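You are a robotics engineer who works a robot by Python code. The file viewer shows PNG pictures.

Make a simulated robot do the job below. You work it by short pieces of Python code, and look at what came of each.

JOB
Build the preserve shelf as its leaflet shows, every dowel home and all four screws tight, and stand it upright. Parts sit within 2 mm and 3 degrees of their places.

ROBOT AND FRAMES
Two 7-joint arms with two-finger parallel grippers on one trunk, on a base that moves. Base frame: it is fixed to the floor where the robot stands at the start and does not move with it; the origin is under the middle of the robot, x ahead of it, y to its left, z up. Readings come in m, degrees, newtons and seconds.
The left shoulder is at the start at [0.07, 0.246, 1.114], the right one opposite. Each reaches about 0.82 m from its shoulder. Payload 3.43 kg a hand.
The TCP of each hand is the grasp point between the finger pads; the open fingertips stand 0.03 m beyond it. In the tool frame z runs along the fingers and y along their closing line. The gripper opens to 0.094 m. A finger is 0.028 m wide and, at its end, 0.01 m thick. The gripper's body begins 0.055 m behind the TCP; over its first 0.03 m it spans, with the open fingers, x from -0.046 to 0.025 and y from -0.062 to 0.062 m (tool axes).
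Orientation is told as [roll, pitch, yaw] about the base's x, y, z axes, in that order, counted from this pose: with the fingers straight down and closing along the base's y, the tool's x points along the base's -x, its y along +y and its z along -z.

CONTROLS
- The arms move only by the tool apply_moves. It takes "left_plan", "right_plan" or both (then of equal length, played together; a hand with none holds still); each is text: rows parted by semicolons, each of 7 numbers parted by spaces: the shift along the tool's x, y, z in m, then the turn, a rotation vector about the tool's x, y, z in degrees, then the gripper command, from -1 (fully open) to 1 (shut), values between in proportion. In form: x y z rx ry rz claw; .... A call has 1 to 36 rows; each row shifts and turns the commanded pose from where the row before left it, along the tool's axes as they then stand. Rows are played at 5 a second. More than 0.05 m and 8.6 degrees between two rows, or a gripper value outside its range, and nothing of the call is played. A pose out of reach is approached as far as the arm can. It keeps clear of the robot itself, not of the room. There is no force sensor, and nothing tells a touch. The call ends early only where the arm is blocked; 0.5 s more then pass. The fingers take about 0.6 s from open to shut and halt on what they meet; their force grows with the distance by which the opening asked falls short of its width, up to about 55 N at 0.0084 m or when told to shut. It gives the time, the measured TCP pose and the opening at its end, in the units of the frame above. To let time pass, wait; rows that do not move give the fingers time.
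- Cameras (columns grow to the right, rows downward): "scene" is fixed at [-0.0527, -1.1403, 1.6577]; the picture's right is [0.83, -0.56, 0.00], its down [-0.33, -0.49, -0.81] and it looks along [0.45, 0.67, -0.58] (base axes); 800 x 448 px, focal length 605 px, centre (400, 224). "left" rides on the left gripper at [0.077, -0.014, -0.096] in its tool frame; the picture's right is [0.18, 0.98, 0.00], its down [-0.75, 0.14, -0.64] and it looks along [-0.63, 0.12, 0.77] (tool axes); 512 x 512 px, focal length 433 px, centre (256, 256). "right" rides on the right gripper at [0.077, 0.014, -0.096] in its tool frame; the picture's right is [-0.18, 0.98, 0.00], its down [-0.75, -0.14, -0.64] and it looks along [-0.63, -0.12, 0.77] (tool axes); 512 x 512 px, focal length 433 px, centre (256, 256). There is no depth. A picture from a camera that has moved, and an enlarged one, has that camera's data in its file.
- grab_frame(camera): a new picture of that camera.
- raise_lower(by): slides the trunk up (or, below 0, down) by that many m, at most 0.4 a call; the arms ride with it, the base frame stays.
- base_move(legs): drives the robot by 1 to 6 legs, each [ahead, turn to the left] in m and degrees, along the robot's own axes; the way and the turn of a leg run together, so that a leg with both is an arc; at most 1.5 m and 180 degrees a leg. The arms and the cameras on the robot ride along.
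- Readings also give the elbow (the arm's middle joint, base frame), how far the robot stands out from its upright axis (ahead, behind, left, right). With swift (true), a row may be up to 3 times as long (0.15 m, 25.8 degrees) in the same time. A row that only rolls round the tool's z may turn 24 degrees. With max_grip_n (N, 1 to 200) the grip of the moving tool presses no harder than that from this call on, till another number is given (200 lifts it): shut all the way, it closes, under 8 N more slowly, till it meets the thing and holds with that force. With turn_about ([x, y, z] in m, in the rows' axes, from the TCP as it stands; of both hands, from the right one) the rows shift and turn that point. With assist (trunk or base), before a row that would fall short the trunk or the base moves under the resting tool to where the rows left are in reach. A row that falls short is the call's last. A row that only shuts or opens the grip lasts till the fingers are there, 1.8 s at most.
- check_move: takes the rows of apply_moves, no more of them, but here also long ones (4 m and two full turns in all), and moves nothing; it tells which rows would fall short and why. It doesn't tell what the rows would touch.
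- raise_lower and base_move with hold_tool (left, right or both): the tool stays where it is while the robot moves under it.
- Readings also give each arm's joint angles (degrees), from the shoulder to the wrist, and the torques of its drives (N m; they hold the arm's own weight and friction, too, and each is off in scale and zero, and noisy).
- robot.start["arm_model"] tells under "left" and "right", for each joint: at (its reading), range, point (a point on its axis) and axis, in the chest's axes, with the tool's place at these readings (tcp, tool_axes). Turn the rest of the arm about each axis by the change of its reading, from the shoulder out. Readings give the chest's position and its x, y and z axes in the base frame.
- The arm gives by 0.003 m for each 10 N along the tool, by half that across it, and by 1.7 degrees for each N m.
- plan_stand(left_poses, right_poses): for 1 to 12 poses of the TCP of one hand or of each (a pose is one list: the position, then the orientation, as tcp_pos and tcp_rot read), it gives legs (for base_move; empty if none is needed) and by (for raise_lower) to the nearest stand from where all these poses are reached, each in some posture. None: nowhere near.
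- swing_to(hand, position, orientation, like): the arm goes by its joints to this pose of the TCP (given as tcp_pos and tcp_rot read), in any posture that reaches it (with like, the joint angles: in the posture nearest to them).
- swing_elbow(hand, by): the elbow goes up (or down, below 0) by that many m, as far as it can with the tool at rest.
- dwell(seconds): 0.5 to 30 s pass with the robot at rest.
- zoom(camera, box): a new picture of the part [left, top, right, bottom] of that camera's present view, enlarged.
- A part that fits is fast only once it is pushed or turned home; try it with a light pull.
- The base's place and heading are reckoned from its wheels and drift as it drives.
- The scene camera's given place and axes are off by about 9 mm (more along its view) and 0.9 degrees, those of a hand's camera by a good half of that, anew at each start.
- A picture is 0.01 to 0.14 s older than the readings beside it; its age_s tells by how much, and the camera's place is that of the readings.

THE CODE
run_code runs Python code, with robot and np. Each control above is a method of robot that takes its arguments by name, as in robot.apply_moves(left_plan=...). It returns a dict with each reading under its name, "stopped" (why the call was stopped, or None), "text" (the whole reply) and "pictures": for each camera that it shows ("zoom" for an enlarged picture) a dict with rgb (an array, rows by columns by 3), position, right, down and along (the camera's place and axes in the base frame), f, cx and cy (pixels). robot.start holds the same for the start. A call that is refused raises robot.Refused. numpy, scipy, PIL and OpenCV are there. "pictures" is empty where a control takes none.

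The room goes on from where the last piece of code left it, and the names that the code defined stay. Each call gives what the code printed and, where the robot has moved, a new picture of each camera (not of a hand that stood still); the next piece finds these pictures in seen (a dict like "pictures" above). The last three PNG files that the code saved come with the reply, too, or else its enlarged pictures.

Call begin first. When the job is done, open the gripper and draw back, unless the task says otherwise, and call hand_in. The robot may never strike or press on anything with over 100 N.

Request:
begin()

```text
The code runs in /workdir/runs/start0.
clock: 0.0
left_tcp_pos: [0.4989, -0.0459, 1.1015]
left_tcp_rot: [0.0, 0.0, 0.0]
left_width: 0.0941
left_joint angles: [145.4, -11.0, 40.0, 68.8, 13.4, -93.2, 70.1]
left_joint torques: [12.22, 7.67, 3.4, -8.13, 0.19, -0.07, -0.02]
left_elbow: [0.2477, 0.1723, 1.3311]
right_tcp_pos: [0.3472, -0.3884, 1.036]
right_tcp_rot: [0.0, 0.0, 0.0]
right_width: 0.094
right_joint angles: [169.6, -17.8, -36.2, 127.5, 42.9, -66.8, -30.7]
right_joint torques: [8.02, -1.49, -3.08, -6.51, 0.06, 0.01, 0.06]
right_elbow: [0.1436, -0.1742, 1.3857]
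trunk travel left (down, up): [-0.694, 0.146]
robot x, y, heading: [-0.0025, 0.0029, -0.1]
stands out: [0.556, 0.272, 0.31, 0.451]
chest position: [0.0011, 0.0014, 1.1136]
chest axes: [[1.0, 0.0, -0.0001], [0.0, 1.0, 0.0001], [0.0001, -0.0001, 1.0]]
at 0 s; pictures: scene, right, left
```

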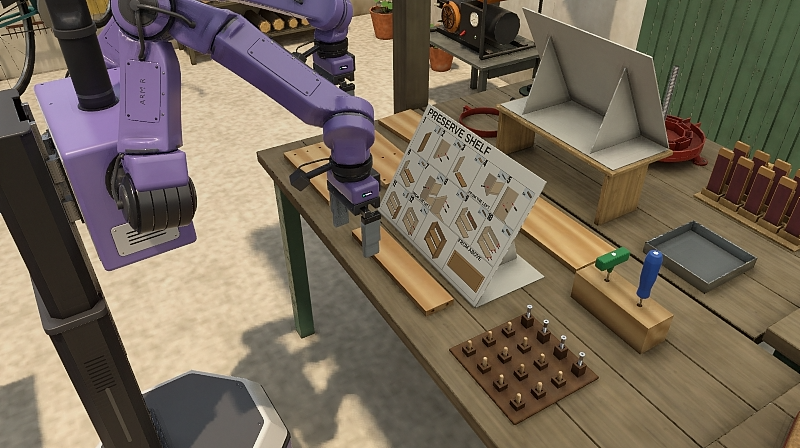

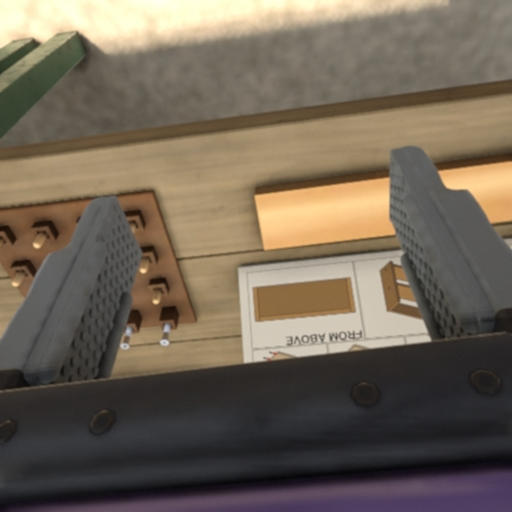

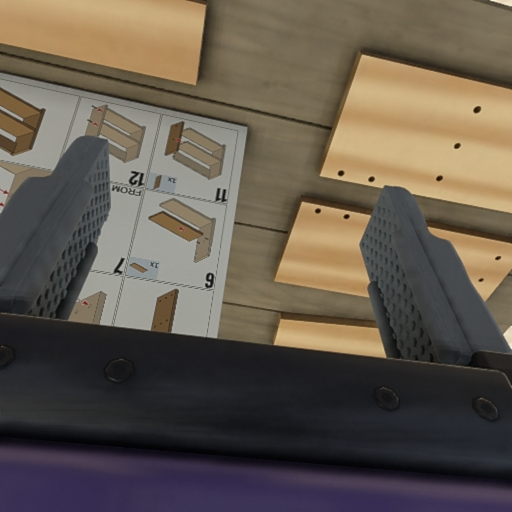

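```python
from PIL import Image
import os
def sv(p,name):
    Image.fromarray(p['rgb']).save(name)
print(robot.start.keys())
print(robot.start['arm_model'])
r=robot.zoom(camera='scene',box=[370,95,560,315])
print(r['text']); print(r['pictures']['zoom']['rgb'].shape)
sv(r['pictures']['zoom'],'z1.png')
r=robot.zoom(camera='scene',box=[430,230,700,440])
sv(r['pictures']['zoom'],'z2.png')
r=robot.zoom(camera='scene',box=[250,70,450,250])
sv(r['pictures']['zoom'],'z3.png')
```

```text
dict_keys(['stopped', 'text', 'clock', 'left_tcp_pos', 'left_tcp_rot', 'left_width', 'left_joint angles', 'left_joint torques', 'left_elbow', 'right_tcp_pos', 'right_tcp_rot', 'right_width', 'right_joint angles', 'right_joint torques', 'right_elbow', 'trunk travel left (down, up)', 'robot x, y, heading', 'stands out', 'chest position', 'chest axes', 'pictures', 'arm_model'])
{'left': {'at': [145.4, -11.02, 40.0, 68.8, 13.41, -93.2, 70.1], 'range': [[-66.0, 170.0], [-23.0, 147.0], [-147.0, 147.0], [2.0, 144.0], [-164.0, 164.0], [-164.0, 164.0], [-172.0, 172.0]], 'point': [[0.0699, 0.1772, 0.0001], [0.0699, 0.2464, 0.0], [0.1183, 0.2298, 0.0702], [0.2478, 0.1724, 0.2181], [0.3348, 0.1035, 0.224], [0.4995, -0.046, 0.1768], [0.4996, -0.0461, 0.1218]], 'axis': [[0.0, -1.0, 0.0001], [-0.8232, 0.0001, 0.5677], [-0.5572, 0.1911, -0.8081], [0.6123, 0.7519, -0.2444], [-0.7244, 0.6573, 0.2076], [-0.8145, -0.2946, 0.4999], [-0.0006, 0.0005, 1.0]], 'slides': [False, False, False, False, False, False, False], 'tcp': [0.4996, -0.0461, -0.0132], 'tool_axes': [[-1.0, -0.0002, -0.0006], [-0.0002, 1.0, -0.0005], [0.0006, -0.0005, -1.0]]}, 'right': {'at': [169.6, -17.79, -36.16, 127.52, 42.92, -66.79, -30.69], 'range': [[-66.0, 170.0], [-23.0, 147.0], [-147.0, 147.0], [2.0, 144.0], [-164.0, 164.0], [-164.0, 164.0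], [-172.0, 172.0]], 'point': [[0.0699, -0.1769, 0.0001], [0.0699, -0.2462, 0.0001], [0.0848, -0.2196, 0.0815], [0.1441, -0.1743, 0.2722], [0.2221, -0.2449, 0.2365], [0.3474, -0.3886, 0.1125], [0.3475, -0.3886, 0.0575]], 'axis': [[0.0, -1.0, 0.0001], [0.9836, 0.0, -0.1804], [0.1718, 0.3056, 0.9365], [0.5359, 0.7687, -0.3492], [0.551, -0.6318, -0.5452], [-0.4414, -0.7447, -0.5007], [0.0009, 0.0001, -1.0]], 'slides': [False, False, False, False, False, False, False], 'tcp': [0.3476, -0.3886, -0.0775], 'tool_axes': [[-1.0, -0.0002, -0.0009], [-0.0002, 1.0, 0.0001], [0.0009, 0.0001, -1.0]]}}
2.04 times; it has an f, cx and cy of its own
(448, 800, 3)
at 0 s; pictures: z1.png, z2.png, z3.png
```

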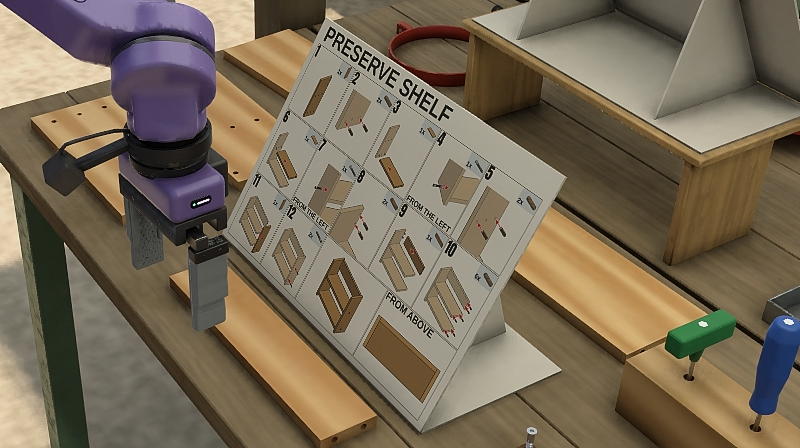

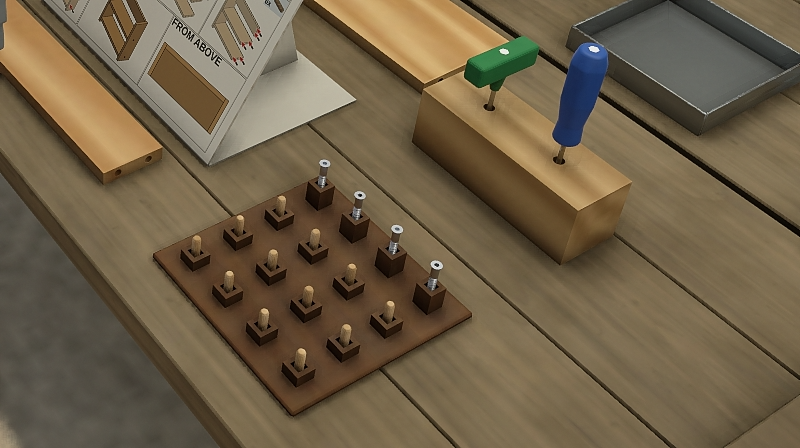

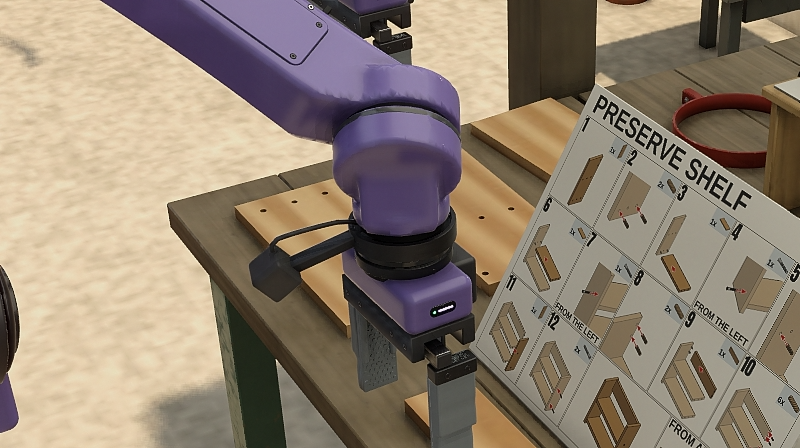

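```python
def zoom(cam,box,name):
    r=robot.zoom(camera=cam,box=box); p=r['pictures']['zoom']; sv(p,name); return p
zoom('scene',[400,120,480,195],'z1.png')
zoom('scene',[455,150,545,230],'z2.png')
zoom('scene',[380,170,460,245],'z3.png')
```

```text
at 0 s; pictures: z1.png, z2.png, z3.png
```

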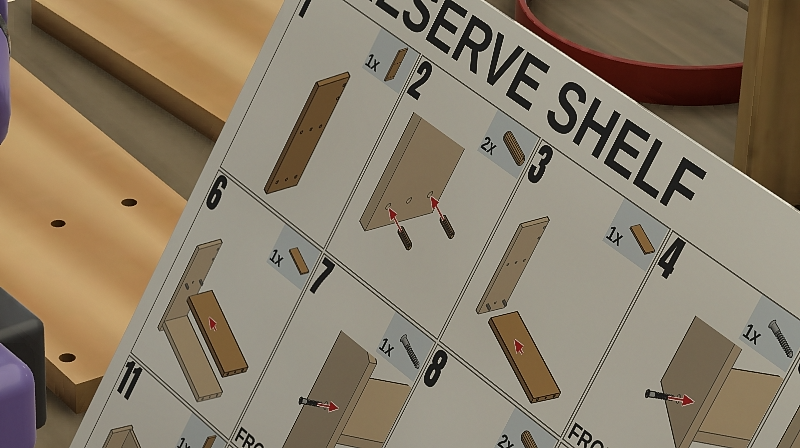

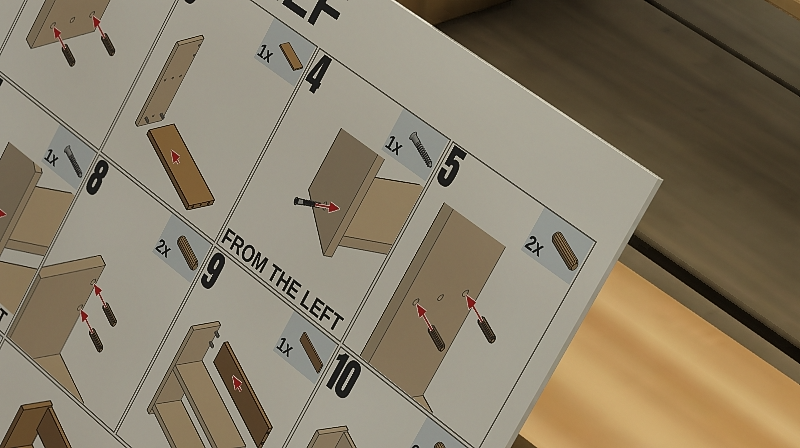

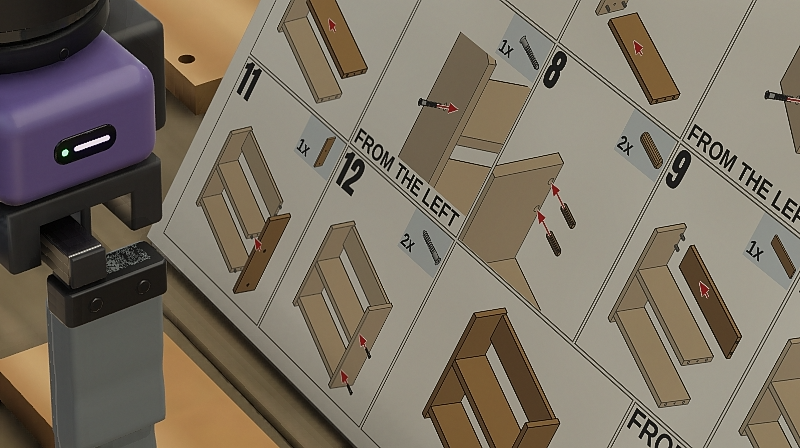

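```python
zoom('scene',[435,195,520,270],'z1.png')
zoom('scene',[410,215,495,300],'z2.png')
zoom('scene',[470,0,800,240],'z3.png')
```

```text
at 0 s; pictures: z1.png, z2.png, z3.png
```

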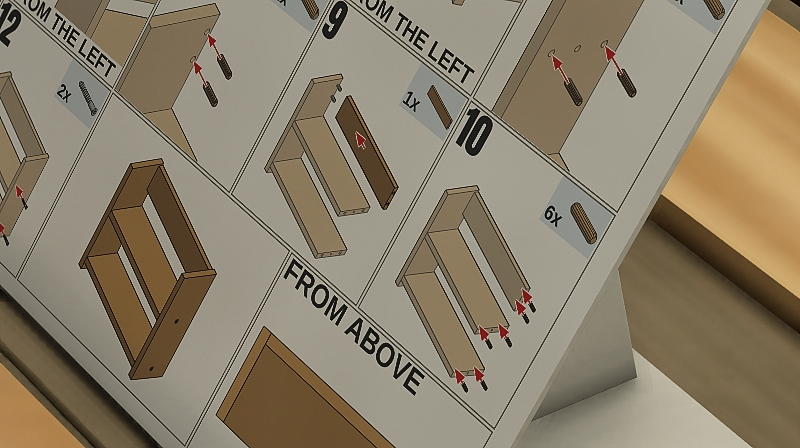

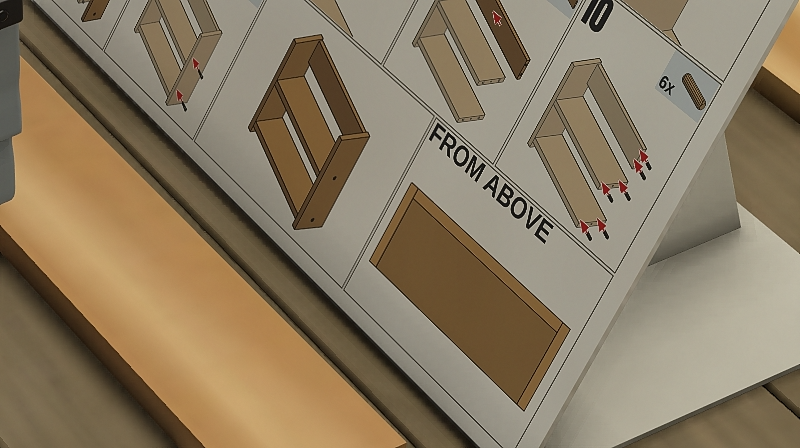

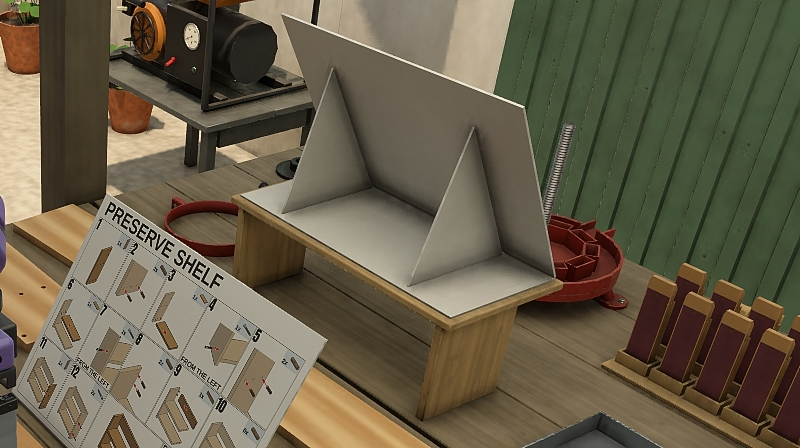

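```python
lib = r'''
import numpy as np, cv2, json, pickle
from PIL import Image, ImageDraw
from scipy.spatial.transform import Rotation as Rot
from scipy.optimize import least_squares
np.set_printoptions(precision=4,suppress=True,linewidth=150)
R0=np.diag([-1.,1.,-1.])
def A(*x): return np.array(x[0] if len(x)==1 else x,float)
def rpy2R(r): return Rot.from_euler('xyz',r,degrees=True).as_matrix()@R0
def R2rpy(R): return Rot.from_matrix(R@R0.T).as_euler('xyz',degrees=True)
def rv(v): return Rot.from_rotvec(A(v),degrees=True).as_matrix()
def Rz(a): return rv([0,0,a])
def Ry(a): return rv([0,a,0])
def Rx(a): return rv([a,0,0])
def unit(v): v=A(v); return v/np.linalg.norm(v)
def Rzy(z,y):
    z=unit(z); y=A(y); y=unit(y-z*(y@z)); return np.c_[np.cross(y,z),y,z]
def Rzx(z,x):
    z=unit(z); x=A(x); x=unit(x-z*(x@z)); return np.c_[x,np.cross(z,x),z]
def ray(p,u,v):
    d=A(p['along'])+A(p['right'])*(u-p['cx'])/p['f']+A(p['down'])*(v-p['cy'])/p['f']
    return A(p['position']),d/np.linalg.norm(d)
def proj(p,X):
    d=A(X)-A(p['position']); z=d@A(p['along'])
    return np.stack([p['cx']+p['f']*(d@A(p['right']))/z,p['cy']+p['f']*(d@A(p['down']))/z],-1)
def onz(p,u,v,z):
    o,d=ray(p,u,v); return o+d*(z-o[2])/d[2]
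def onplane(p,u,v,P,n):
    o,d=ray(p,u,v); n=A(n); return o+d*((A(P)-o)@n)/(d@n)
def tri(obs):
    M=np.zeros((3,3)); b=np.zeros(3)
    for p,u,v in obs:
        o,d=ray(p,u,v); Q=np.eye(3)-np.outer(d,d); M+=Q; b+=Q@o
    X=np.linalg.solve(M,b)
    return X,[float(np.round(np.linalg.norm(proj(p,X)-[u,v]),1)) for p,u,v in obs]
def sv(p,name):
    Image.fromarray(p['rgb'] if isinstance(p,dict) else p).save(name)
'''
open('lib0.py','w').write(lib); exec(lib)
P0=robot.start['pictures']
print({k:{a:b for a,b in v.items() if a!='rgb'} for k,v in P0.items()})
# leaflet lower right corner, rail corner
print(tri([(P0['scene'],474,306),(P0['right'],238,267)]))
print(tri([(P0['scene'],427,312),(P0['right'],255,194)]))
print(tri([(P0['scene'],353,231),(P0['left'],206,4)]))
print(tri([(P0['scene'],450,349),(P0['right'],153,191)]))
```

```text
{'scene': {'position': array([-0.0527, -1.1403,  1.6577]), 'right': array([ 0.8312, -0.556 ,  0.    ]), 'down': array([-0.3252, -0.4861, -0.8111]), 'along': array([ 0.451 ,  0.6742, -0.5849]), 'f': 604.7, 'cx': 400.0, 'cy': 224.0, 'age_s': 0.1}, 'right': {'position': array([ 0.2715, -0.3743,  1.1323]), 'right': array([0.1853, 0.9827, 0.0009]), 'down': array([ 0.7524, -0.1424,  0.6432]), 'along': array([ 0.6322, -0.1185, -0.7657]), 'f': 433.3, 'cx': 256.0, 'cy': 256.0, 'age_s': 0.093}, 'left': {'position': array([ 0.4226, -0.0593,  1.1966]), 'right': array([-0.1859,  0.9826,  0.0003]), 'down': array([0.7527, 0.1421, 0.6428]), 'along': array([ 0.6316,  0.1197, -0.766 ]), 'f': 433.3, 'cx': 256.0, 'cy': 256.0, 'age_s': 0.098}}
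(array([ 0.5902, -0.4533,  0.7698]), [2.7, 5.0])
(array([ 0.4947, -0.4164,  0.7759]), [2.3, 4.9])
(array([ 0.5064, -0.089 ,  0.7804]), [2.2, 7.1])
(array([ 0.4787, -0.516 ,  0.7655]), [2.2, 4.5])
at 0 s; pictures: none, as the robot has not moved
```

```python
lib1 = r'''
ST={'r':robot.start}
CMD={h:[A(robot.start[h+'_tcp_pos']),rpy2R(robot.start[h+'_tcp_rot'])] for h in('left','right')}
GR={'left':-1.,'right':-1.}
def upd(r):
    if 'left_tcp_pos' in r: ST['r']=r
    if r.get('stopped'): print('STOPPED:',r['stopped'])
    return r
def pose(h):
    r=ST['r']; return A(r[h+'_tcp_pos']),rpy2R(r[h+'_tcp_rot'])
def sync(h=None):
    for k in ([h] if h else ['left','right']): CMD[k]=list(pose(k))
def show(h=None):
    r=ST['r']
    for k in ([h] if h else ['left','right']):
        print(k,A(r[k+'_tcp_pos']),r[k+'_tcp_rot'],'w',r[k+'_width'],'q',r[k+'_joint angles'],'tq',r[k+'_joint torques'])
def gw(w): return float(np.clip(1-2*w/0.094,-1,1))
def nsteps(p0,Ra,p1,Rb,v,w):
    ang=np.degrees(np.linalg.norm(Rot.from_matrix(Ra.T@Rb).as_rotvec()))
    return max(1,int(np.ceil(max(np.linalg.norm(p1-p0)/v,ang/w)-1e-9)))
def interp(p0,Ra,p1,Rb,n):
    d=Rot.from_matrix(Ra.T@Rb).as_rotvec()
    return [(p0+(p1-p0)*(i/n),Ra@Rot.from_rotvec(d*i/n).as_matrix()) for i in range(1,n+1)]
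def rows(p,R,seq):
    out=[]
    for q,Q,g in seq:
        d=R.T@(q-p); t=Rot.from_matrix(R.T@Q).as_rotvec(degrees=True)
        out.append('%.6f %.6f %.6f %.4f %.4f %.4f %.4f'%(*d,*t,g)); p,R=q,Q
    return out
def ortho(p,z,x0,x1,y0,y1,res=0.001):
    xs=np.arange(x1,x0,-res); ys=np.arange(y1,y0,-res)
    X,Y=np.meshgrid(xs,ys,indexing='ij')
    uv=proj(p,np.stack([X,Y,np.full_like(X,z)],-1)).astype(np.float32)
    return cv2.remap(p['rgb'],uv[...,0]-0.5,uv[...,1]-0.5,cv2.INTER_CUBIC)
def gridimg(im,x0,x1,y0,y1,res,step=0.1):
    im=np.ascontiguousarray(im)
    for x in np.arange(np.ceil(x0/step)*step,x1,step):
        r=int((x1-x)/res); cv2.line(im,(0,r),(im.shape[1],r),(0,255,255),1); cv2.putText(im,'%.2f'%x,(2,r-2),0,0.45,(255,0,0),1)
    for y in np.arange(np.ceil(y0/step)*step,y1,step):
        c=int((y1-y)/res); cv2.line(im,(c,0),(c,im.shape[0]),(0,255,255),1); cv2.putText(im,'%.2f'%y,(c+2,12),0,0.45,(255,0,0),1)
    return im
'''
open('lib1.py','w').write(lib1); exec(lib1)
im=ortho(P0['scene'],0.77,0.3,1.6,-1.1,0.7,0.0015)
sv(gridimg(im,0.3,1.6,-1.1,0.7,0.0015),'o.png')
r=robot.check_move(left_plan='0 0.2 -0.1 0 0 0 -1'); print(r['text'])
```

```text
every row is in reach
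at 0 s; pictures: scene, o.png
```

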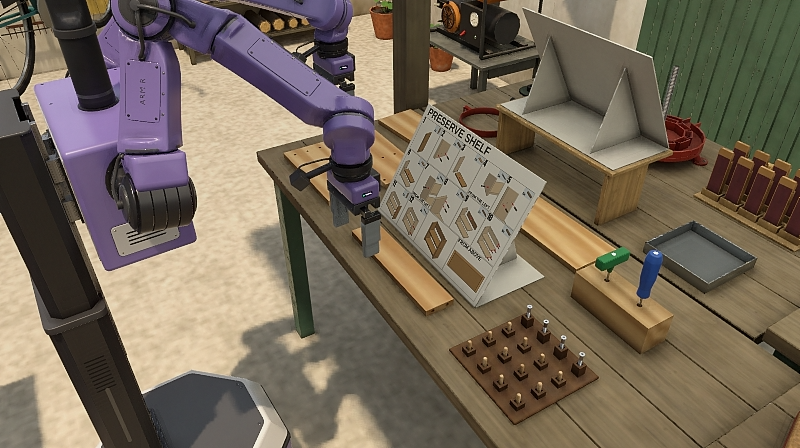

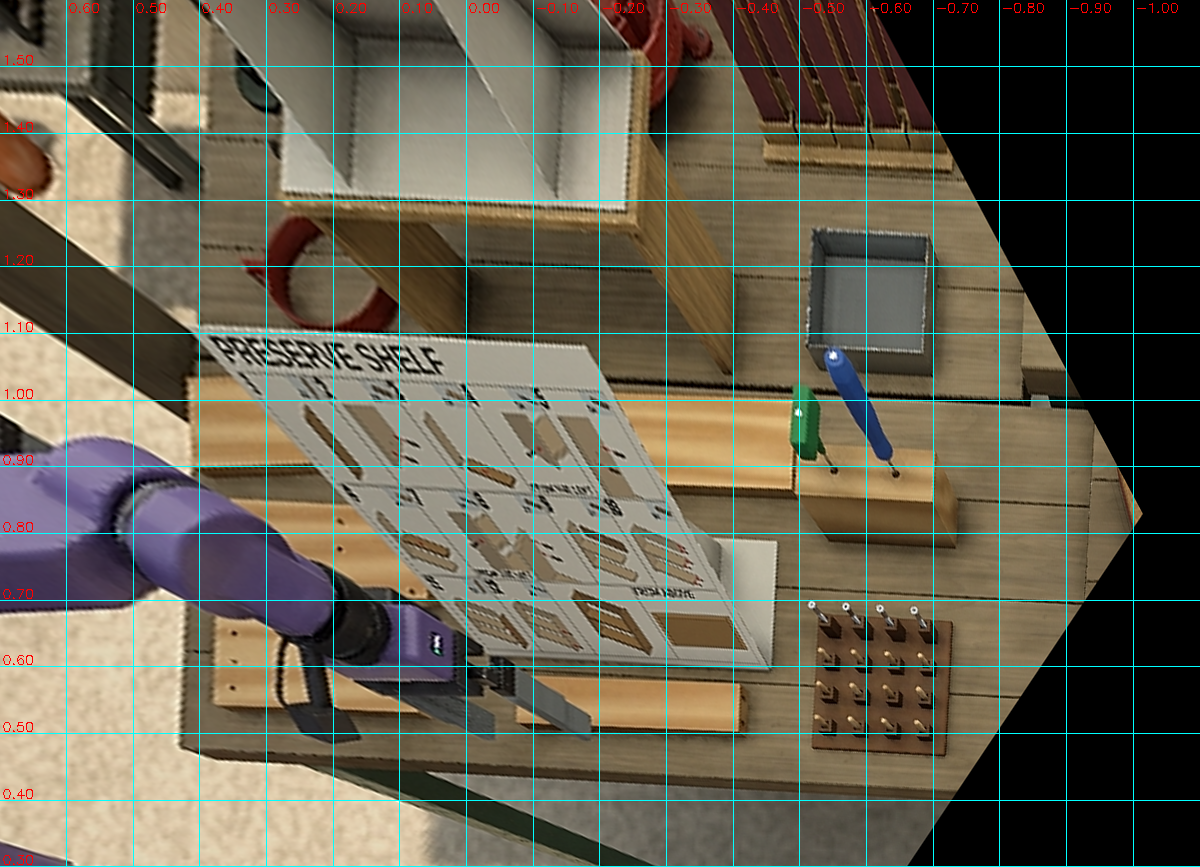

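```python
lib2 = r'''
LAST={}
def play(seqs,**kw):
    # seqs: dict hand -> list of (p,R,g)
    n=max(len(s) for s in seqs.values())
    for h in seqs: seqs[h]=list(seqs[h])+[seqs[h][-1]]*(n-len(seqs[h]))
    r=None
    for i in range(0,n,36):
        a={h+'_plan':'; '.join(rows(CMD[h][0],CMD[h][1],s[i:i+36])) for h,s in seqs.items()}
        r=upd(robot.apply_moves(**a,**kw)); LAST.update(r['pictures'])
        bad=bool(r.get('stopped'))
        for h,s in seqs.items():
            e=s[i:i+36][-1]; CMD[h]=[e[0].copy(),e[1].copy()]; GR[h]=e[2]
            p,R=pose(h); ea=np.degrees(np.linalg.norm(Rot.from_matrix(R.T@e[1]).as_rotvec()))
            if np.linalg.norm(p-e[0])>0.008 or ea>3: print('OFF',h,p-e[0],round(ea,2)); bad=True
        if bad:
            print(r['text'][:600]); raise RuntimeError('move fell short')
    return r
def path(h,wps,v=0.04,w=8.0,g=None):
    p,R=CMD[h]; g=GR[h] if g is None else g; seq=[]
    for wp in wps:
        q=p if wp[0] is None else A(wp[0]); Q=R if wp[1] is None else wp[1]
        seq+=[(a,b,g) for a,b in interp(p,R,q,Q,nsteps(p,R,q,Q,v,w))]; p,R=q,Q
    return seq
def go(h,p=None,R=None,v=0.04,w=8.0,g=None,**kw):
    return play({h:path(h,[(p,R)],v,w,g)},**kw)
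def gow(h,wps,v=0.04,w=8.0,g=None,**kw):
    return play({h:path(h,wps,v,w,g)},**kw)
def rel(h,d,v=0.04,**kw): return go(h,CMD[h][0]+A(d),None,v,**kw)
def grip(h,g,**kw):
    return play({h:[(CMD[h][0],CMD[h][1],g)]},**kw)
def err(h):
    p,R=pose(h); return (p-CMD[h][0])*1000, Rot.from_matrix(R@CMD[h][1].T).as_rotvec(degrees=True)
def grab(c):
    r=robot.grab_frame(camera=c); return r['pictures'][c]
def zoom(cam,box,name=None):
    r=robot.zoom(camera=cam,box=[float(b) for b in box]); p=r['pictures']['zoom']
    if name: sv(p,name)
    return p
def chk(h,wps):
    p,R=CMD[h]; seq=[]
    for wp in wps:
        q=p if wp[0] is None else A(wp[0]); Q=R if wp[1] is None else wp[1]; seq.append((q,Q,GR[h])); p,R=q,Q
    return robot.check_move(**{h+'_plan':'; '.join(rows(CMD[h][0],CMD[h][1],seq))})['text']
'''
open('lib2.py','w').write(lib2); exec(lib2)
print(chk('left',[([0.5,0.2,1.15],rpy2R([0,15,0]))]))
r=go('left',[0.5,0.2,1.15],rpy2R([0,15,0])); print(r['text']); print(err('left'))
```

```text
every row is in reach
clock: 2.0
left_tcp_pos: [0.5008, 0.1982, 1.1484]
left_tcp_rot: [-0.1, 15.0, 0.0]
left_width: 0.0941
left_joint angles: [150.4, 15.3, 27.0, 75.9, 20.7, -119.6, 62.0]
left_joint torques: [12.94, -0.49, 4.69, -7.64, 0.34, -0.25, 0.06]
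left_elbow: [0.2328, 0.3072, 1.3466]
right_tcp_pos: [0.3474, -0.3886, 1.0358]
right_tcp_rot: [0.0, 0.0, 0.0]
right_width: 0.094
right_joint angles: [169.6, -17.8, -36.2, 127.5, 42.9, -66.8, -30.7]
right_joint torques: [7.94, -1.8, -3.03, -6.23, 0.02, 0.02, 0.07]
right_elbow: [0.1437, -0.1738, 1.3866]
left joints allow a turn about the tool's z of: [290.0, -130.0]
trunk travel left (down, up): [-0.694, 0.146]
robot x, y, heading: [-0.0025, 0.0029, -0.1]
stands out: [0.612, 0.272, 0.382, 0.451]
chest position: [0.0012, 0.0013, 1.1134]
chest axes: [[1.0, 0.0, -0.0002], [0.0, 1.0, 0.0002], [0.0002, -0.0002, 1.0]]
(array([ 0.8, -1.8, -1.6]), array([-0.0966, -0.    ,  0.0259]))
at 2 s; pictures: scene, left
```

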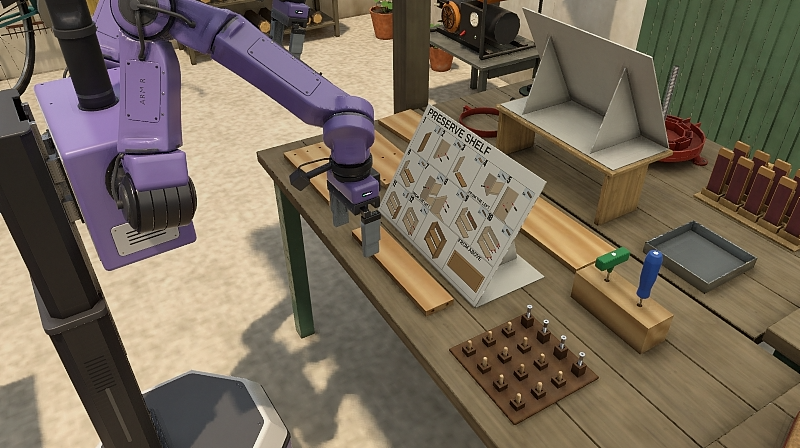

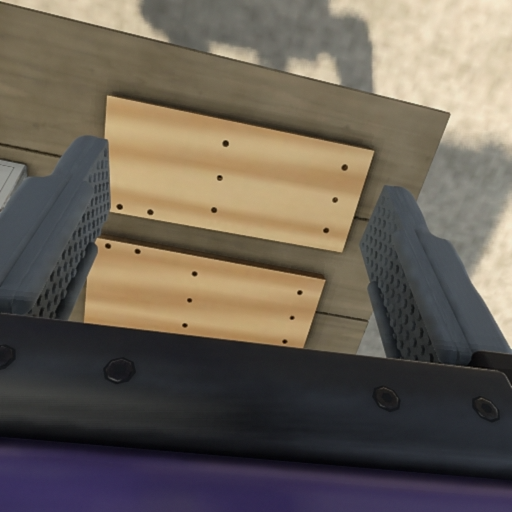

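```python
import time; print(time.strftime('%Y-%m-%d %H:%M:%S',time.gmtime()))
VL=[]
def snap(h):
    p=dict(grab(h)); p['tp'],p['tR']=pose(h); p['cp'],p['cR']=CMD[h][0].copy(),CMD[h][1].copy(); return p
VL.append(snap('left'))
for P,rp in [([0.62,0.2,1.1],[0,20,0]),([0.72,0.2,1.1],[0,15,0])]:
    print(chk('left',[(P,rpy2R(rp))]))
    go('left',P,rpy2R(rp)); print(err('left')); VL.append(snap('left'))
sv(VL[1],'a.png')
```

```text
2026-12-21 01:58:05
left hand would fall short: row 1 (row 1: joint 6 at its end (1 is at the shoulder); short by 0.013 m and 1.0 degrees; the last pose is in reach with the trunk moved by 0.05 m; with assist the robot looks for a place from which the rows are in reach)
OFF left [-0.0107 -0.0002  0.0027] 0.56
clock: 3.9
left_tcp_pos: [0.6093, 0.1998, 1.1027]
left_tcp_rot: [0.1, 19.5, -0.2]
left_width: 0.0941
left_joint angles: [113.2, -4.0, 3.0, 14.4, 75.1, -164.4, 79.7]
left_joint torques: [17.48, 1.23, 1.32, -7.68, 0.21, -0.13, -0.01]
left_elbow: [0.346, 0.2255, 1.2013]
left hand out of reach, approached as far as the arm can: row 4 (row 4: joint 6 at its end (1 is at the shoulder); short by 0.012 m and 1.0 degrees)
right_tcp_pos: [0.3474, -0.3881, 1.036]
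right_tcp_rot: [0.0, 0.0, 0.0]
right_width: 0.094
right_joint angles: [169.5, -17.7, -36.1, 127.6, 42.9, -66.6, -30.8]
right_joint torques: [8.
Traceback (most recent call last):
  File "code7", line 9, in <module>
    go('left',P,rpy2R(rp)); print(err('left')); VL.append(snap('left'))
    ~~^^^^^^^^^^^^^^^^^^^^
RuntimeError: move fell short
at 4 s; pictures: scene, left
```

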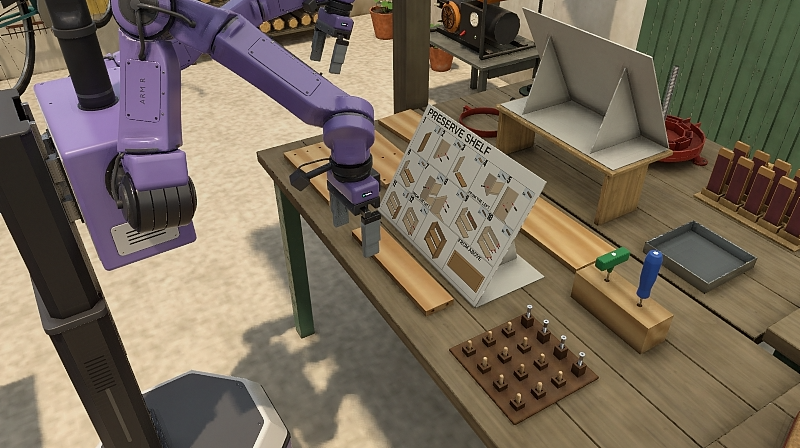

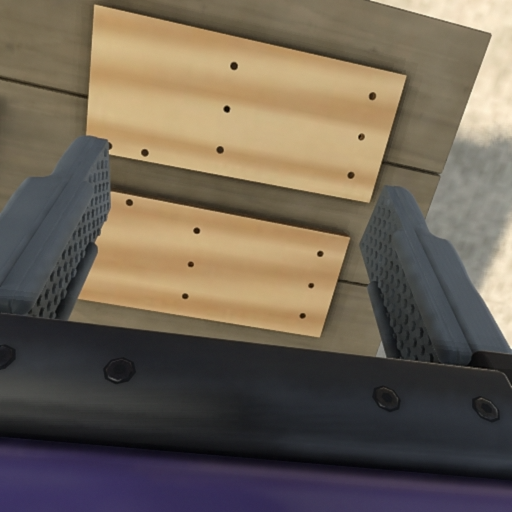

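```python
lib3 = r'''
AM=robot.start['arm_model']
def fk_chest(h,q,full=False):
    m=AM[h]; R=np.eye(3); t=np.zeros(3); pts=[]; axs=[]
    for i in range(7):
        a=unit(m['axis'][i]); c=A(m['point'][i])
        pts.append(R@c+t); axs.append(R@a)
        Q=Rot.from_rotvec(a*np.radians(q[i]-m['at'][i])).as_matrix()
        t=R@(c-Q@c)+t; R=R@Q
    p=R@A(m['tcp'])+t; T=R@A(m['tool_axes']).T
    return (p,T,np.array(pts),np.array(axs)) if full else (p,T)
def chest(r=None):
    r=r or ST['r']; return A(r['chest position']),A(r['chest axes']).T
def fk(h,q,ch=None):
    c,C=ch or chest(); p,T=fk_chest(h,q); return c+C@p,C@T
def ik(h,p,R,q0=None,ch=None,margin=3,it=80):
    c,C=ch or chest(); pt=C.T@(A(p)-c); Rt=C.T@R
    q=A(q0 if q0 is not None else ST['r'][h+'_joint angles']); rg=A(AM[h]['range']); lo=rg[:,0]+margin; hi=rg[:,1]-margin
    q=np.clip(q,lo,hi)
    for k in range(it):
        pp,T,pts,axs=fk_chest(h,q,True)
        e=np.r_[pt-pp,0.3*Rot.from_matrix(Rt@T.T).as_rotvec()]
        if np.linalg.norm(e)<2e-4: break
        J=np.r_[np.cross(axs,pp-pts).T,0.3*axs.T]
        free=np.ones(7,bool)
        for _ in range(3):
            Jf=J*free; dq=np.degrees(Jf.T@np.linalg.solve(Jf@Jf.T+4e-4*np.eye(6),e))
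            b=((q<=lo+1e-6)&(dq<0))|((q>=hi-1e-6)&(dq>0))
            if not b.any(): break
            free&=~b
        dq*=min(1,20/max(1e-9,np.abs(dq).max())); q=np.clip(q+dq,lo,hi)
    return q,np.linalg.norm(e)
def iks(h,p,R,ch=None,n=30,margin=3,seed=0):
    rg=A(AM[h]['range']); rs=np.random.RandomState(seed); out=[]
    for k in range(n):
        q,e=ik(h,p,R,rs.uniform(rg[:,0],rg[:,1]),ch,margin)
        if e<1e-3: out.append(q)
    return out
def marg(h,q):
    rg=A(AM[h]['range']); return np.minimum(q-rg[:,0],rg[:,1]-q)
def armpts(h,q,ch=None):
    c,C=ch or chest(); p,T,pts,axs=fk_chest(h,q,True); return c+pts@C.T
def snap(h):
    p=dict(grab(h)); p['tp'],p['tR']=pose(h); p['cp'],p['cR']=CMD[h][0].copy(),CMD[h][1].copy(); p['h']=h; return p
'''
open('lib3.py','w').write(lib3); exec(lib3)
for h in('left','right'):
    p,R=fk(h,ST['r'][h+'_joint angles']); print(p,R2rpy(R),pose(h)[0])
    pts=armpts(h,ST['r'][h+'_joint angles']); print(np.linalg.norm(pts[3]-pts[1]),np.linalg.norm(pts[5]-pts[3]),np.linalg.norm(p-pts[5]))
    print(fk_chest(h,[0]*7,True))
sync('left')
VL.append(snap('left'))
r=go('left',[0.55,0.2,1.05],rpy2R([0,0,0])); print(err('left'))
VL.append(snap('left'))
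```

```text
[0.6088 0.1993 1.1021] [ 0.0549 19.4862 -0.1616] [0.6093 0.1998 1.1027]
0.291018886447503 0.33579670860960675 0.19000007187524842
(array([ 0.0701,  0.2464, -0.8138]), array([[-1.    , -0.    ,  0.0001],
       [-0.    ,  1.    ,  0.    ],
       [-0.0001,  0.    , -1.    ]]), array([[ 0.0699,  0.1772,  0.0001],
       [ 0.0698,  0.2464,  0.0002],
       [ 0.0699,  0.2464, -0.0867],
       [ 0.0403,  0.2464, -0.2893],
       [ 0.07  ,  0.2464, -0.3964],
       [ 0.07  ,  0.2463, -0.6238],
       [ 0.0701,  0.2464, -0.6788]]), array([[ 0.    , -1.    ,  0.0001],
       [ 1.    ,  0.    ,  0.0002],
       [-0.0002,  0.0001,  1.    ],
       [ 0.    ,  1.    , -0.0001],
       [-0.0001,  0.0001,  1.    ],
       [-0.0001, -0.8659,  0.5002],
       [-0.0001, -0.    ,  1.    ]]))
[ 0.3478 -0.3883  1.0359] [0.0295 0.0109 0.0492] [ 0.3474 -0.3881  1.036 ]
0.2910561413187921 0.3357967800191994 0.1900001242712308
(array([ 0.0701, -0.2462, -0.8139]), array([[-1.    , -0.0002,  0.    ],
       [-0.0002,  1.    , -0.    ],
       [-0.    , -0.    , -1.    ]]), array([[ 0.0699, -0.1769,  0.0001],
       [ 0.0699, -0.2462,  0.0001],
       [ 0.0699, -0.2462, -0.0868],
       [ 0.0403, -0.2462, -0.2894],
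       [ 0.0701, -0.2462, -0.3965],
       [ 0.0701, -0.2462, -0.6239],
       [ 0.0702, -0.2462, -0.6789]]), array([[ 0.    , -1.    ,  0.0001],
       [-1.    ,  0.    , -0.0001],
       [ 0.0001, -0.0001, -1.    ],
       [-0.    ,  1.    , -0.0001],
       [ 0.0001, -0.0001, -1.    ],
       [ 0.0001, -0.8659, -0.5002],
       [ 0.    , -0.    , -1.    ]]))
(array([ 1.1, -0.2, -0.5]), array([-0.2995, -0.3005,  0.1992]))
at 5 s; pictures: scene, left
```

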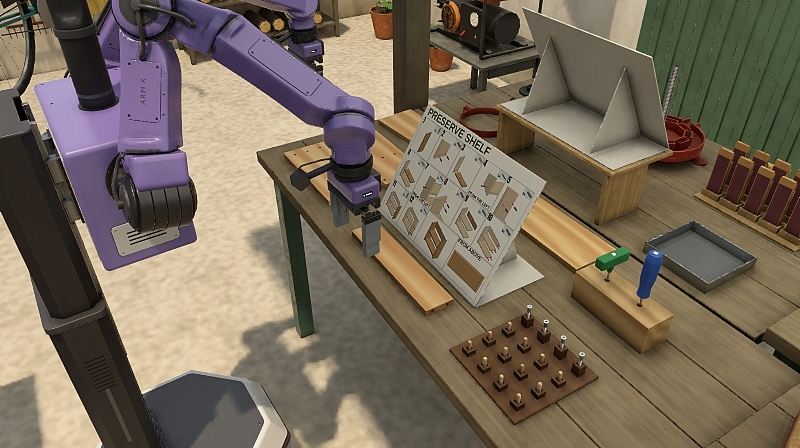

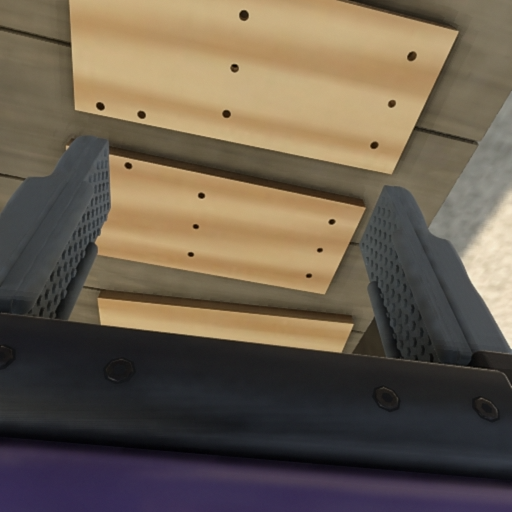

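```python
for nm,o in dict(
 a=[(VL[0],344.5,167.5),(VL[1],372.5,96),(VL[2],411.5,56)],
 b=[(VL[0],326,230.5),(VL[1],351,175.5),(VL[2],374,145.5)],
 c=[(VL[0],225.5,143.5),(VL[1],234,65.5),(VL[2],244,15)],
 d=[(VL[0],150.5,212),(VL[1],145,152.5),(VL[2],141.5,114.5)],
 e=[(VL[0],299.5,292.5),(VL[1],320,254),(VL[2],332,222)],
 ).items(): print(nm,tri(o))
def blobs(p,thr=0.55):
    g=cv2.cvtColor(p['rgb'],cv2.COLOR_RGB2GRAY).astype(float)
    bg=cv2.medianBlur(g.astype(np.uint8),31).astype(float)
    m=((g<thr*bg)&(bg>120)).astype(np.uint8)
    n,lab,st,c=cv2.connectedComponentsWithStats(m)
    return [(c[i][0]+.5,c[i][1]+.5,st[i,4]) for i in range(1,n) if 6<st[i,4]<600 and st[i,4]>0.55*st[i,2]*st[i,3] and 0.4<st[i,2]/st[i,3]<2.5]
for b in blobs(VL[1]): print(np.round(b,1),onz(VL[1],b[0],b[1],0.772))
for i in range(3):
    r=go('left'); print(err('left'))
```

```text
a (array([0.5482, 0.3253, 0.7786]), [1.0, 0.1, 1.8])
b (array([0.6261, 0.3232, 0.7795]), [1.0, 0.1, 1.3])
c (array([0.5445, 0.1891, 0.7806]), [1.1, 0.1, 1.8])
d (array([0.636 , 0.1156, 0.7821]), [1.2, 0.4, 1.4])
e (array([0.7144, 0.3103, 0.7808]), [0.9, 0.5, 0.8])
[234.   66.2  46. ] [0.5446 0.1892 0.772 ]
[372.6  96.3  40. ] [0.548  0.3275 0.772 ]
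[227.  109.1  33. ] [0.5837 0.1883 0.772 ]
[361.2 137.1  29. ] [0.5876 0.3263 0.772 ]
[103.8 140.8  17. ] [0.6331 0.0735 0.772 ]
[110.3 145.4  13. ] [0.6365 0.0799 0.772 ]
[220.3 149.8  38. ] [0.6232 0.1873 0.772 ]
[144.8 152.7  36. ] [0.6382 0.1137 0.772 ]
[350.9 175.3  35. ] [0.627  0.3253 0.772 ]
[129.3 202.8  33. ] [0.6915 0.1022 0.772 ]
[196.9 230.8  29. ] [0.7112 0.1746 0.772 ]
[320.2 253.8  26. ] [0.7175 0.3126 0.772 ]
[190.8 264.5  24. ] [0.7508 0.1727 0.772 ]
[311.4 285.6  22. ] [0.7568 0.3111 0.772 ]
[185.2 296.4  24. ] [0.7903 0.171  0.772 ]
[302.7 315.8  23. ] [0.7964 0.3092 0.772 ]
(array([-1. , -0.4, -0.1]), array([-0.2993, -0.4005,  0.199 ]))
(array([ 0.2, -0.9, -2.1]), array([-0.2992, -0.3008,  0.2992]))
(array([-0.1, -0.8, -1.9]), array([-0.2992, -0.3008,  0.2992]))
at 6 s; pictures: scene
```

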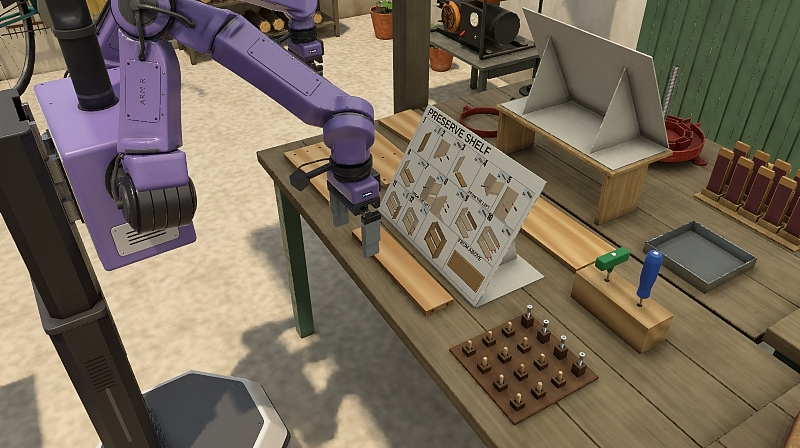

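```python
for i in range(8):
    r=go('left') if i<5 else upd(robot.dwell(seconds=0.5))
    p=grab('left'); b=np.array(blobs(p))
    k=np.argmin(np.linalg.norm(b[:,:2]-[235,68],axis=1)); k2=np.argmin(np.linalg.norm(b[:,:2]-[392,104],axis=1))
    print(err('left'),(fk('left',r['left_joint angles'])[0]-CMD['left'][0])*1000,b[k,:2],b[k2,:2],r['left_joint angles'],r['chest position'], p['position'])
```

```text
(array([ 0.1, -0.8, -2. ]), array([-0.2992, -0.3008,  0.2992])) [-0.6748  0.4081 -0.6859] [235.0686  67.9706] [392.3537 103.622 ] [151.4, -11.6, -3.8, 86.1, 35.5, -77.7, 18.9] [-0.0005, 0.0004, 1.1136] [0.4739 0.1861 1.1453]
(array([ 0. , -0.8, -2. ]), array([-0.2992, -0.3008,  0.2992])) [-0.7683  0.5017 -0.6509] [235.  68.] [392.3 103.7] [151.4, -11.6, -3.8, 86.1, 35.5, -77.7, 18.9] [-0.0006, 0.0005, 1.1136] [0.4739 0.1862 1.1453]
(array([ 0. , -0.8, -2. ]), array([-0.2992, -0.3008,  0.2992])) [-0.7683  0.4081 -0.6309] [235.  68.] [392.2179 103.6795] [151.4, -11.6, -3.8, 86.1, 35.5, -77.7, 18.9] [-0.0006, 0.0004, 1.1136] [0.4739 0.1861 1.1453]
(array([ 0. , -0.8, -2. ]), array([-0.2992, -0.3008,  0.2992])) [-0.7683  0.5017 -0.6509] [235.  68.] [392.125 103.7  ] [151.4, -11.6, -3.8, 86.1, 35.5, -77.7, 18.9] [-0.0006, 0.0005, 1.1136] [0.4739 0.1862 1.1453]
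(array([ 0. , -0.8, -2. ]), array([-0.2992, -0.3008,  0.2992])) [-0.7683  0.4017 -0.6509] [235.  68.] [392.125 103.7  ] [151.4, -11.6, -3.8, 86.1, 35.5, -77.7, 18.9] [-0.0006, 0.0004, 1.1136] [0.4739 0.1862 1.1453]
(array([ 0. , -0.8, -2. ]), array([-0.2992, -0.3008,  0.2992])) [-0.7683  0.4017 -0.6509] [235.  68.] [392.3 103.7] [151.4, -11.6, -3.8, 86.1, 35.5, -77.7, 18.9] [-0.0006, 0.0004, 1.1136] [0.4739 0.1861 1.1453]
(array([ 0. , -0.8, -2. ]), array([-0.2992, -0.3008,  0.2992])) [-0.7683  0.4017 -0.6509] [235.  68.] [392.125 103.7  ] [151.4, -11.6, -3.8, 86.1, 35.5, -77.7, 18.9] [-0.0006, 0.0004, 1.1136] [0.4739 0.1862 1.1453]
(array([ 0. , -0.8, -2. ]), array([-0.2992, -0.3008,  0.2992])) [-0.7683  0.4017 -0.6509] [235.  68.] [392.2179 103.6795] [151.4, -11.6, -3.8, 86.1, 35.5, -77.7, 18.9] [-0.0006, 0.0004, 1.1136] [0.4739 0.1861 1.1453]
at 9 s; pictures: scene
```

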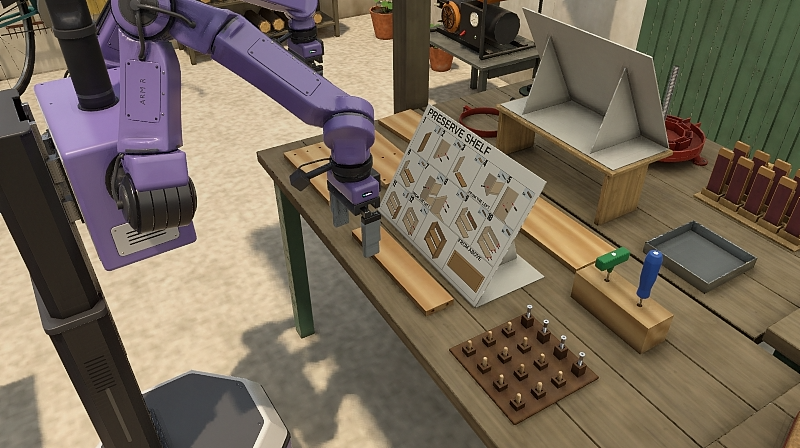

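```python
def ok(h,wps):
    t=chk(h,wps); 
    if not t.startswith('every row'): print(t); return False
    return True
def look_pose(target,R,dist,uv=(256,170),h='left'):
    s=1 if h=='left' else -1
    cp=A(0.077,-0.014*s,-0.096); al=unit([-0.63,0.12*s,0.77]); ri=unit([0.18*s,0.98,0]); dn=np.cross(al,ri)
    d=unit(al+ri*(uv[0]-256)/433+dn*(uv[1]-256)/433)
    return A(target)-R@(cp+d*dist)
T=A(0.59,0.25,0.778)
for rp,dist in [([0,0,0],0.25),([0,25,0],0.26),([0,20,-45],0.28),([0,10,-90],0.28),([20,10,-60],0.25),([0,20,40],0.28),([-20,10,20],0.3),([0,-20,0],0.3),([0,10,80],0.27),([20,0,-20],0.33),([0,30,0],0.22)]:
    R=rpy2R(rp); P=look_pose(T,R,dist)
    if ok('left',[(P,R)]):
        go('left',P,R); VL.append(snap('left')); p=VL[-1]
        print(rp,P,err('left'),p['tR'].T@(p['position']-p['tp']),len(blobs(p)))
m=np.concatenate([np.concatenate([cv2.resize(p['rgb'],(256,256)) for p in (VL[3:]+VL)[i*4:i*4+4]],1) for i in range(3)],0); sv(m,'a.png')
```

```text
[0, 0, 0] [0.5496 0.2414 0.9016] (array([-0.1474, -2.3967, -0.3848]), array([-0.2997, -0.2005,  0.1995])) [ 0.0759 -0.0132 -0.0974] 8
[0, 25, 0] [0.6051 0.2405 0.917 ] (array([-1.215 , -1.3926, -0.2038]), array([ 0.0912, -0.1998,  0.2579])) [ 0.0752 -0.013  -0.0965] 6
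[0, 20, -45] [0.5821 0.2419 0.9375] (array([-0.2896, -0.9076,  1.4894]), array([-0.2784, -0.1461,  0.234 ])) [ 0.0769 -0.0135 -0.095 ] 7
[0, 10, -90] [0.5787 0.2776 0.9351] (array([ 0.6156, -0.372 , -1.0096]), array([-0.199 , -0.2962,  0.3484])) [ 0.0772 -0.0139 -0.0968] 8
[20, 10, -60] [0.5364 0.2422 0.8965] (array([ 0.6491, -2.3172, -0.9767]), array([-0.0369, -0.1354,  0.3827])) [ 0.0773 -0.0123 -0.0966] 11
[0, 20, 40] [0.5974 0.2414 0.9375] (array([-0.2721, -0.5144, -0.8106]), array([-0.0797, -0.1974,  0.0682])) [ 0.0769 -0.014  -0.0974] 6
[-20, 10, 20] [0.542  0.2804 0.9485] (array([-0.1774, -2.2629,  1.0879]), array([-0.0236, -0.2217,  0.3172])) [ 0.0754 -0.0141 -0.0969] 11
[0, -20, 0] [0.4727 0.2369 0.9136] (array([ 0.0631, -1.8761, -1.4713]), array([ 0.0943, -0.1998,  0.2344])) [ 0.075  -0.0137 -0.0971] 13
[0, 10, 80] [0.596  0.2241 0.9256] (array([ 0.2966, -0.0895, -1.1445]), array([-0.0485,  0.3081,  0.4476])) [ 0.0767 -0.0141 -0.0975] 7
[20, 0, -20] [0.489  0.2004 0.9547] (array([ 1.4732, -1.1586, -0.7448]), array([-0.034 , -0.0941,  0.3   ])) [ 0.0776 -0.0139 -0.0957] 13
left hand would fall short: row 1 (row 1: the arm is stretched; short by 0.012 m and 3.0 degrees; no clear posture reaches the last pose from here; it does with the base 0.1 m ahead and 0.0 to the left; it does with the tool turned by [19.0, -21.0, -11.0] degrees about the base axes; with assist the robot looks for a place from which the rows are in reach)
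at 30 s; pictures: scene, left, a.png
```

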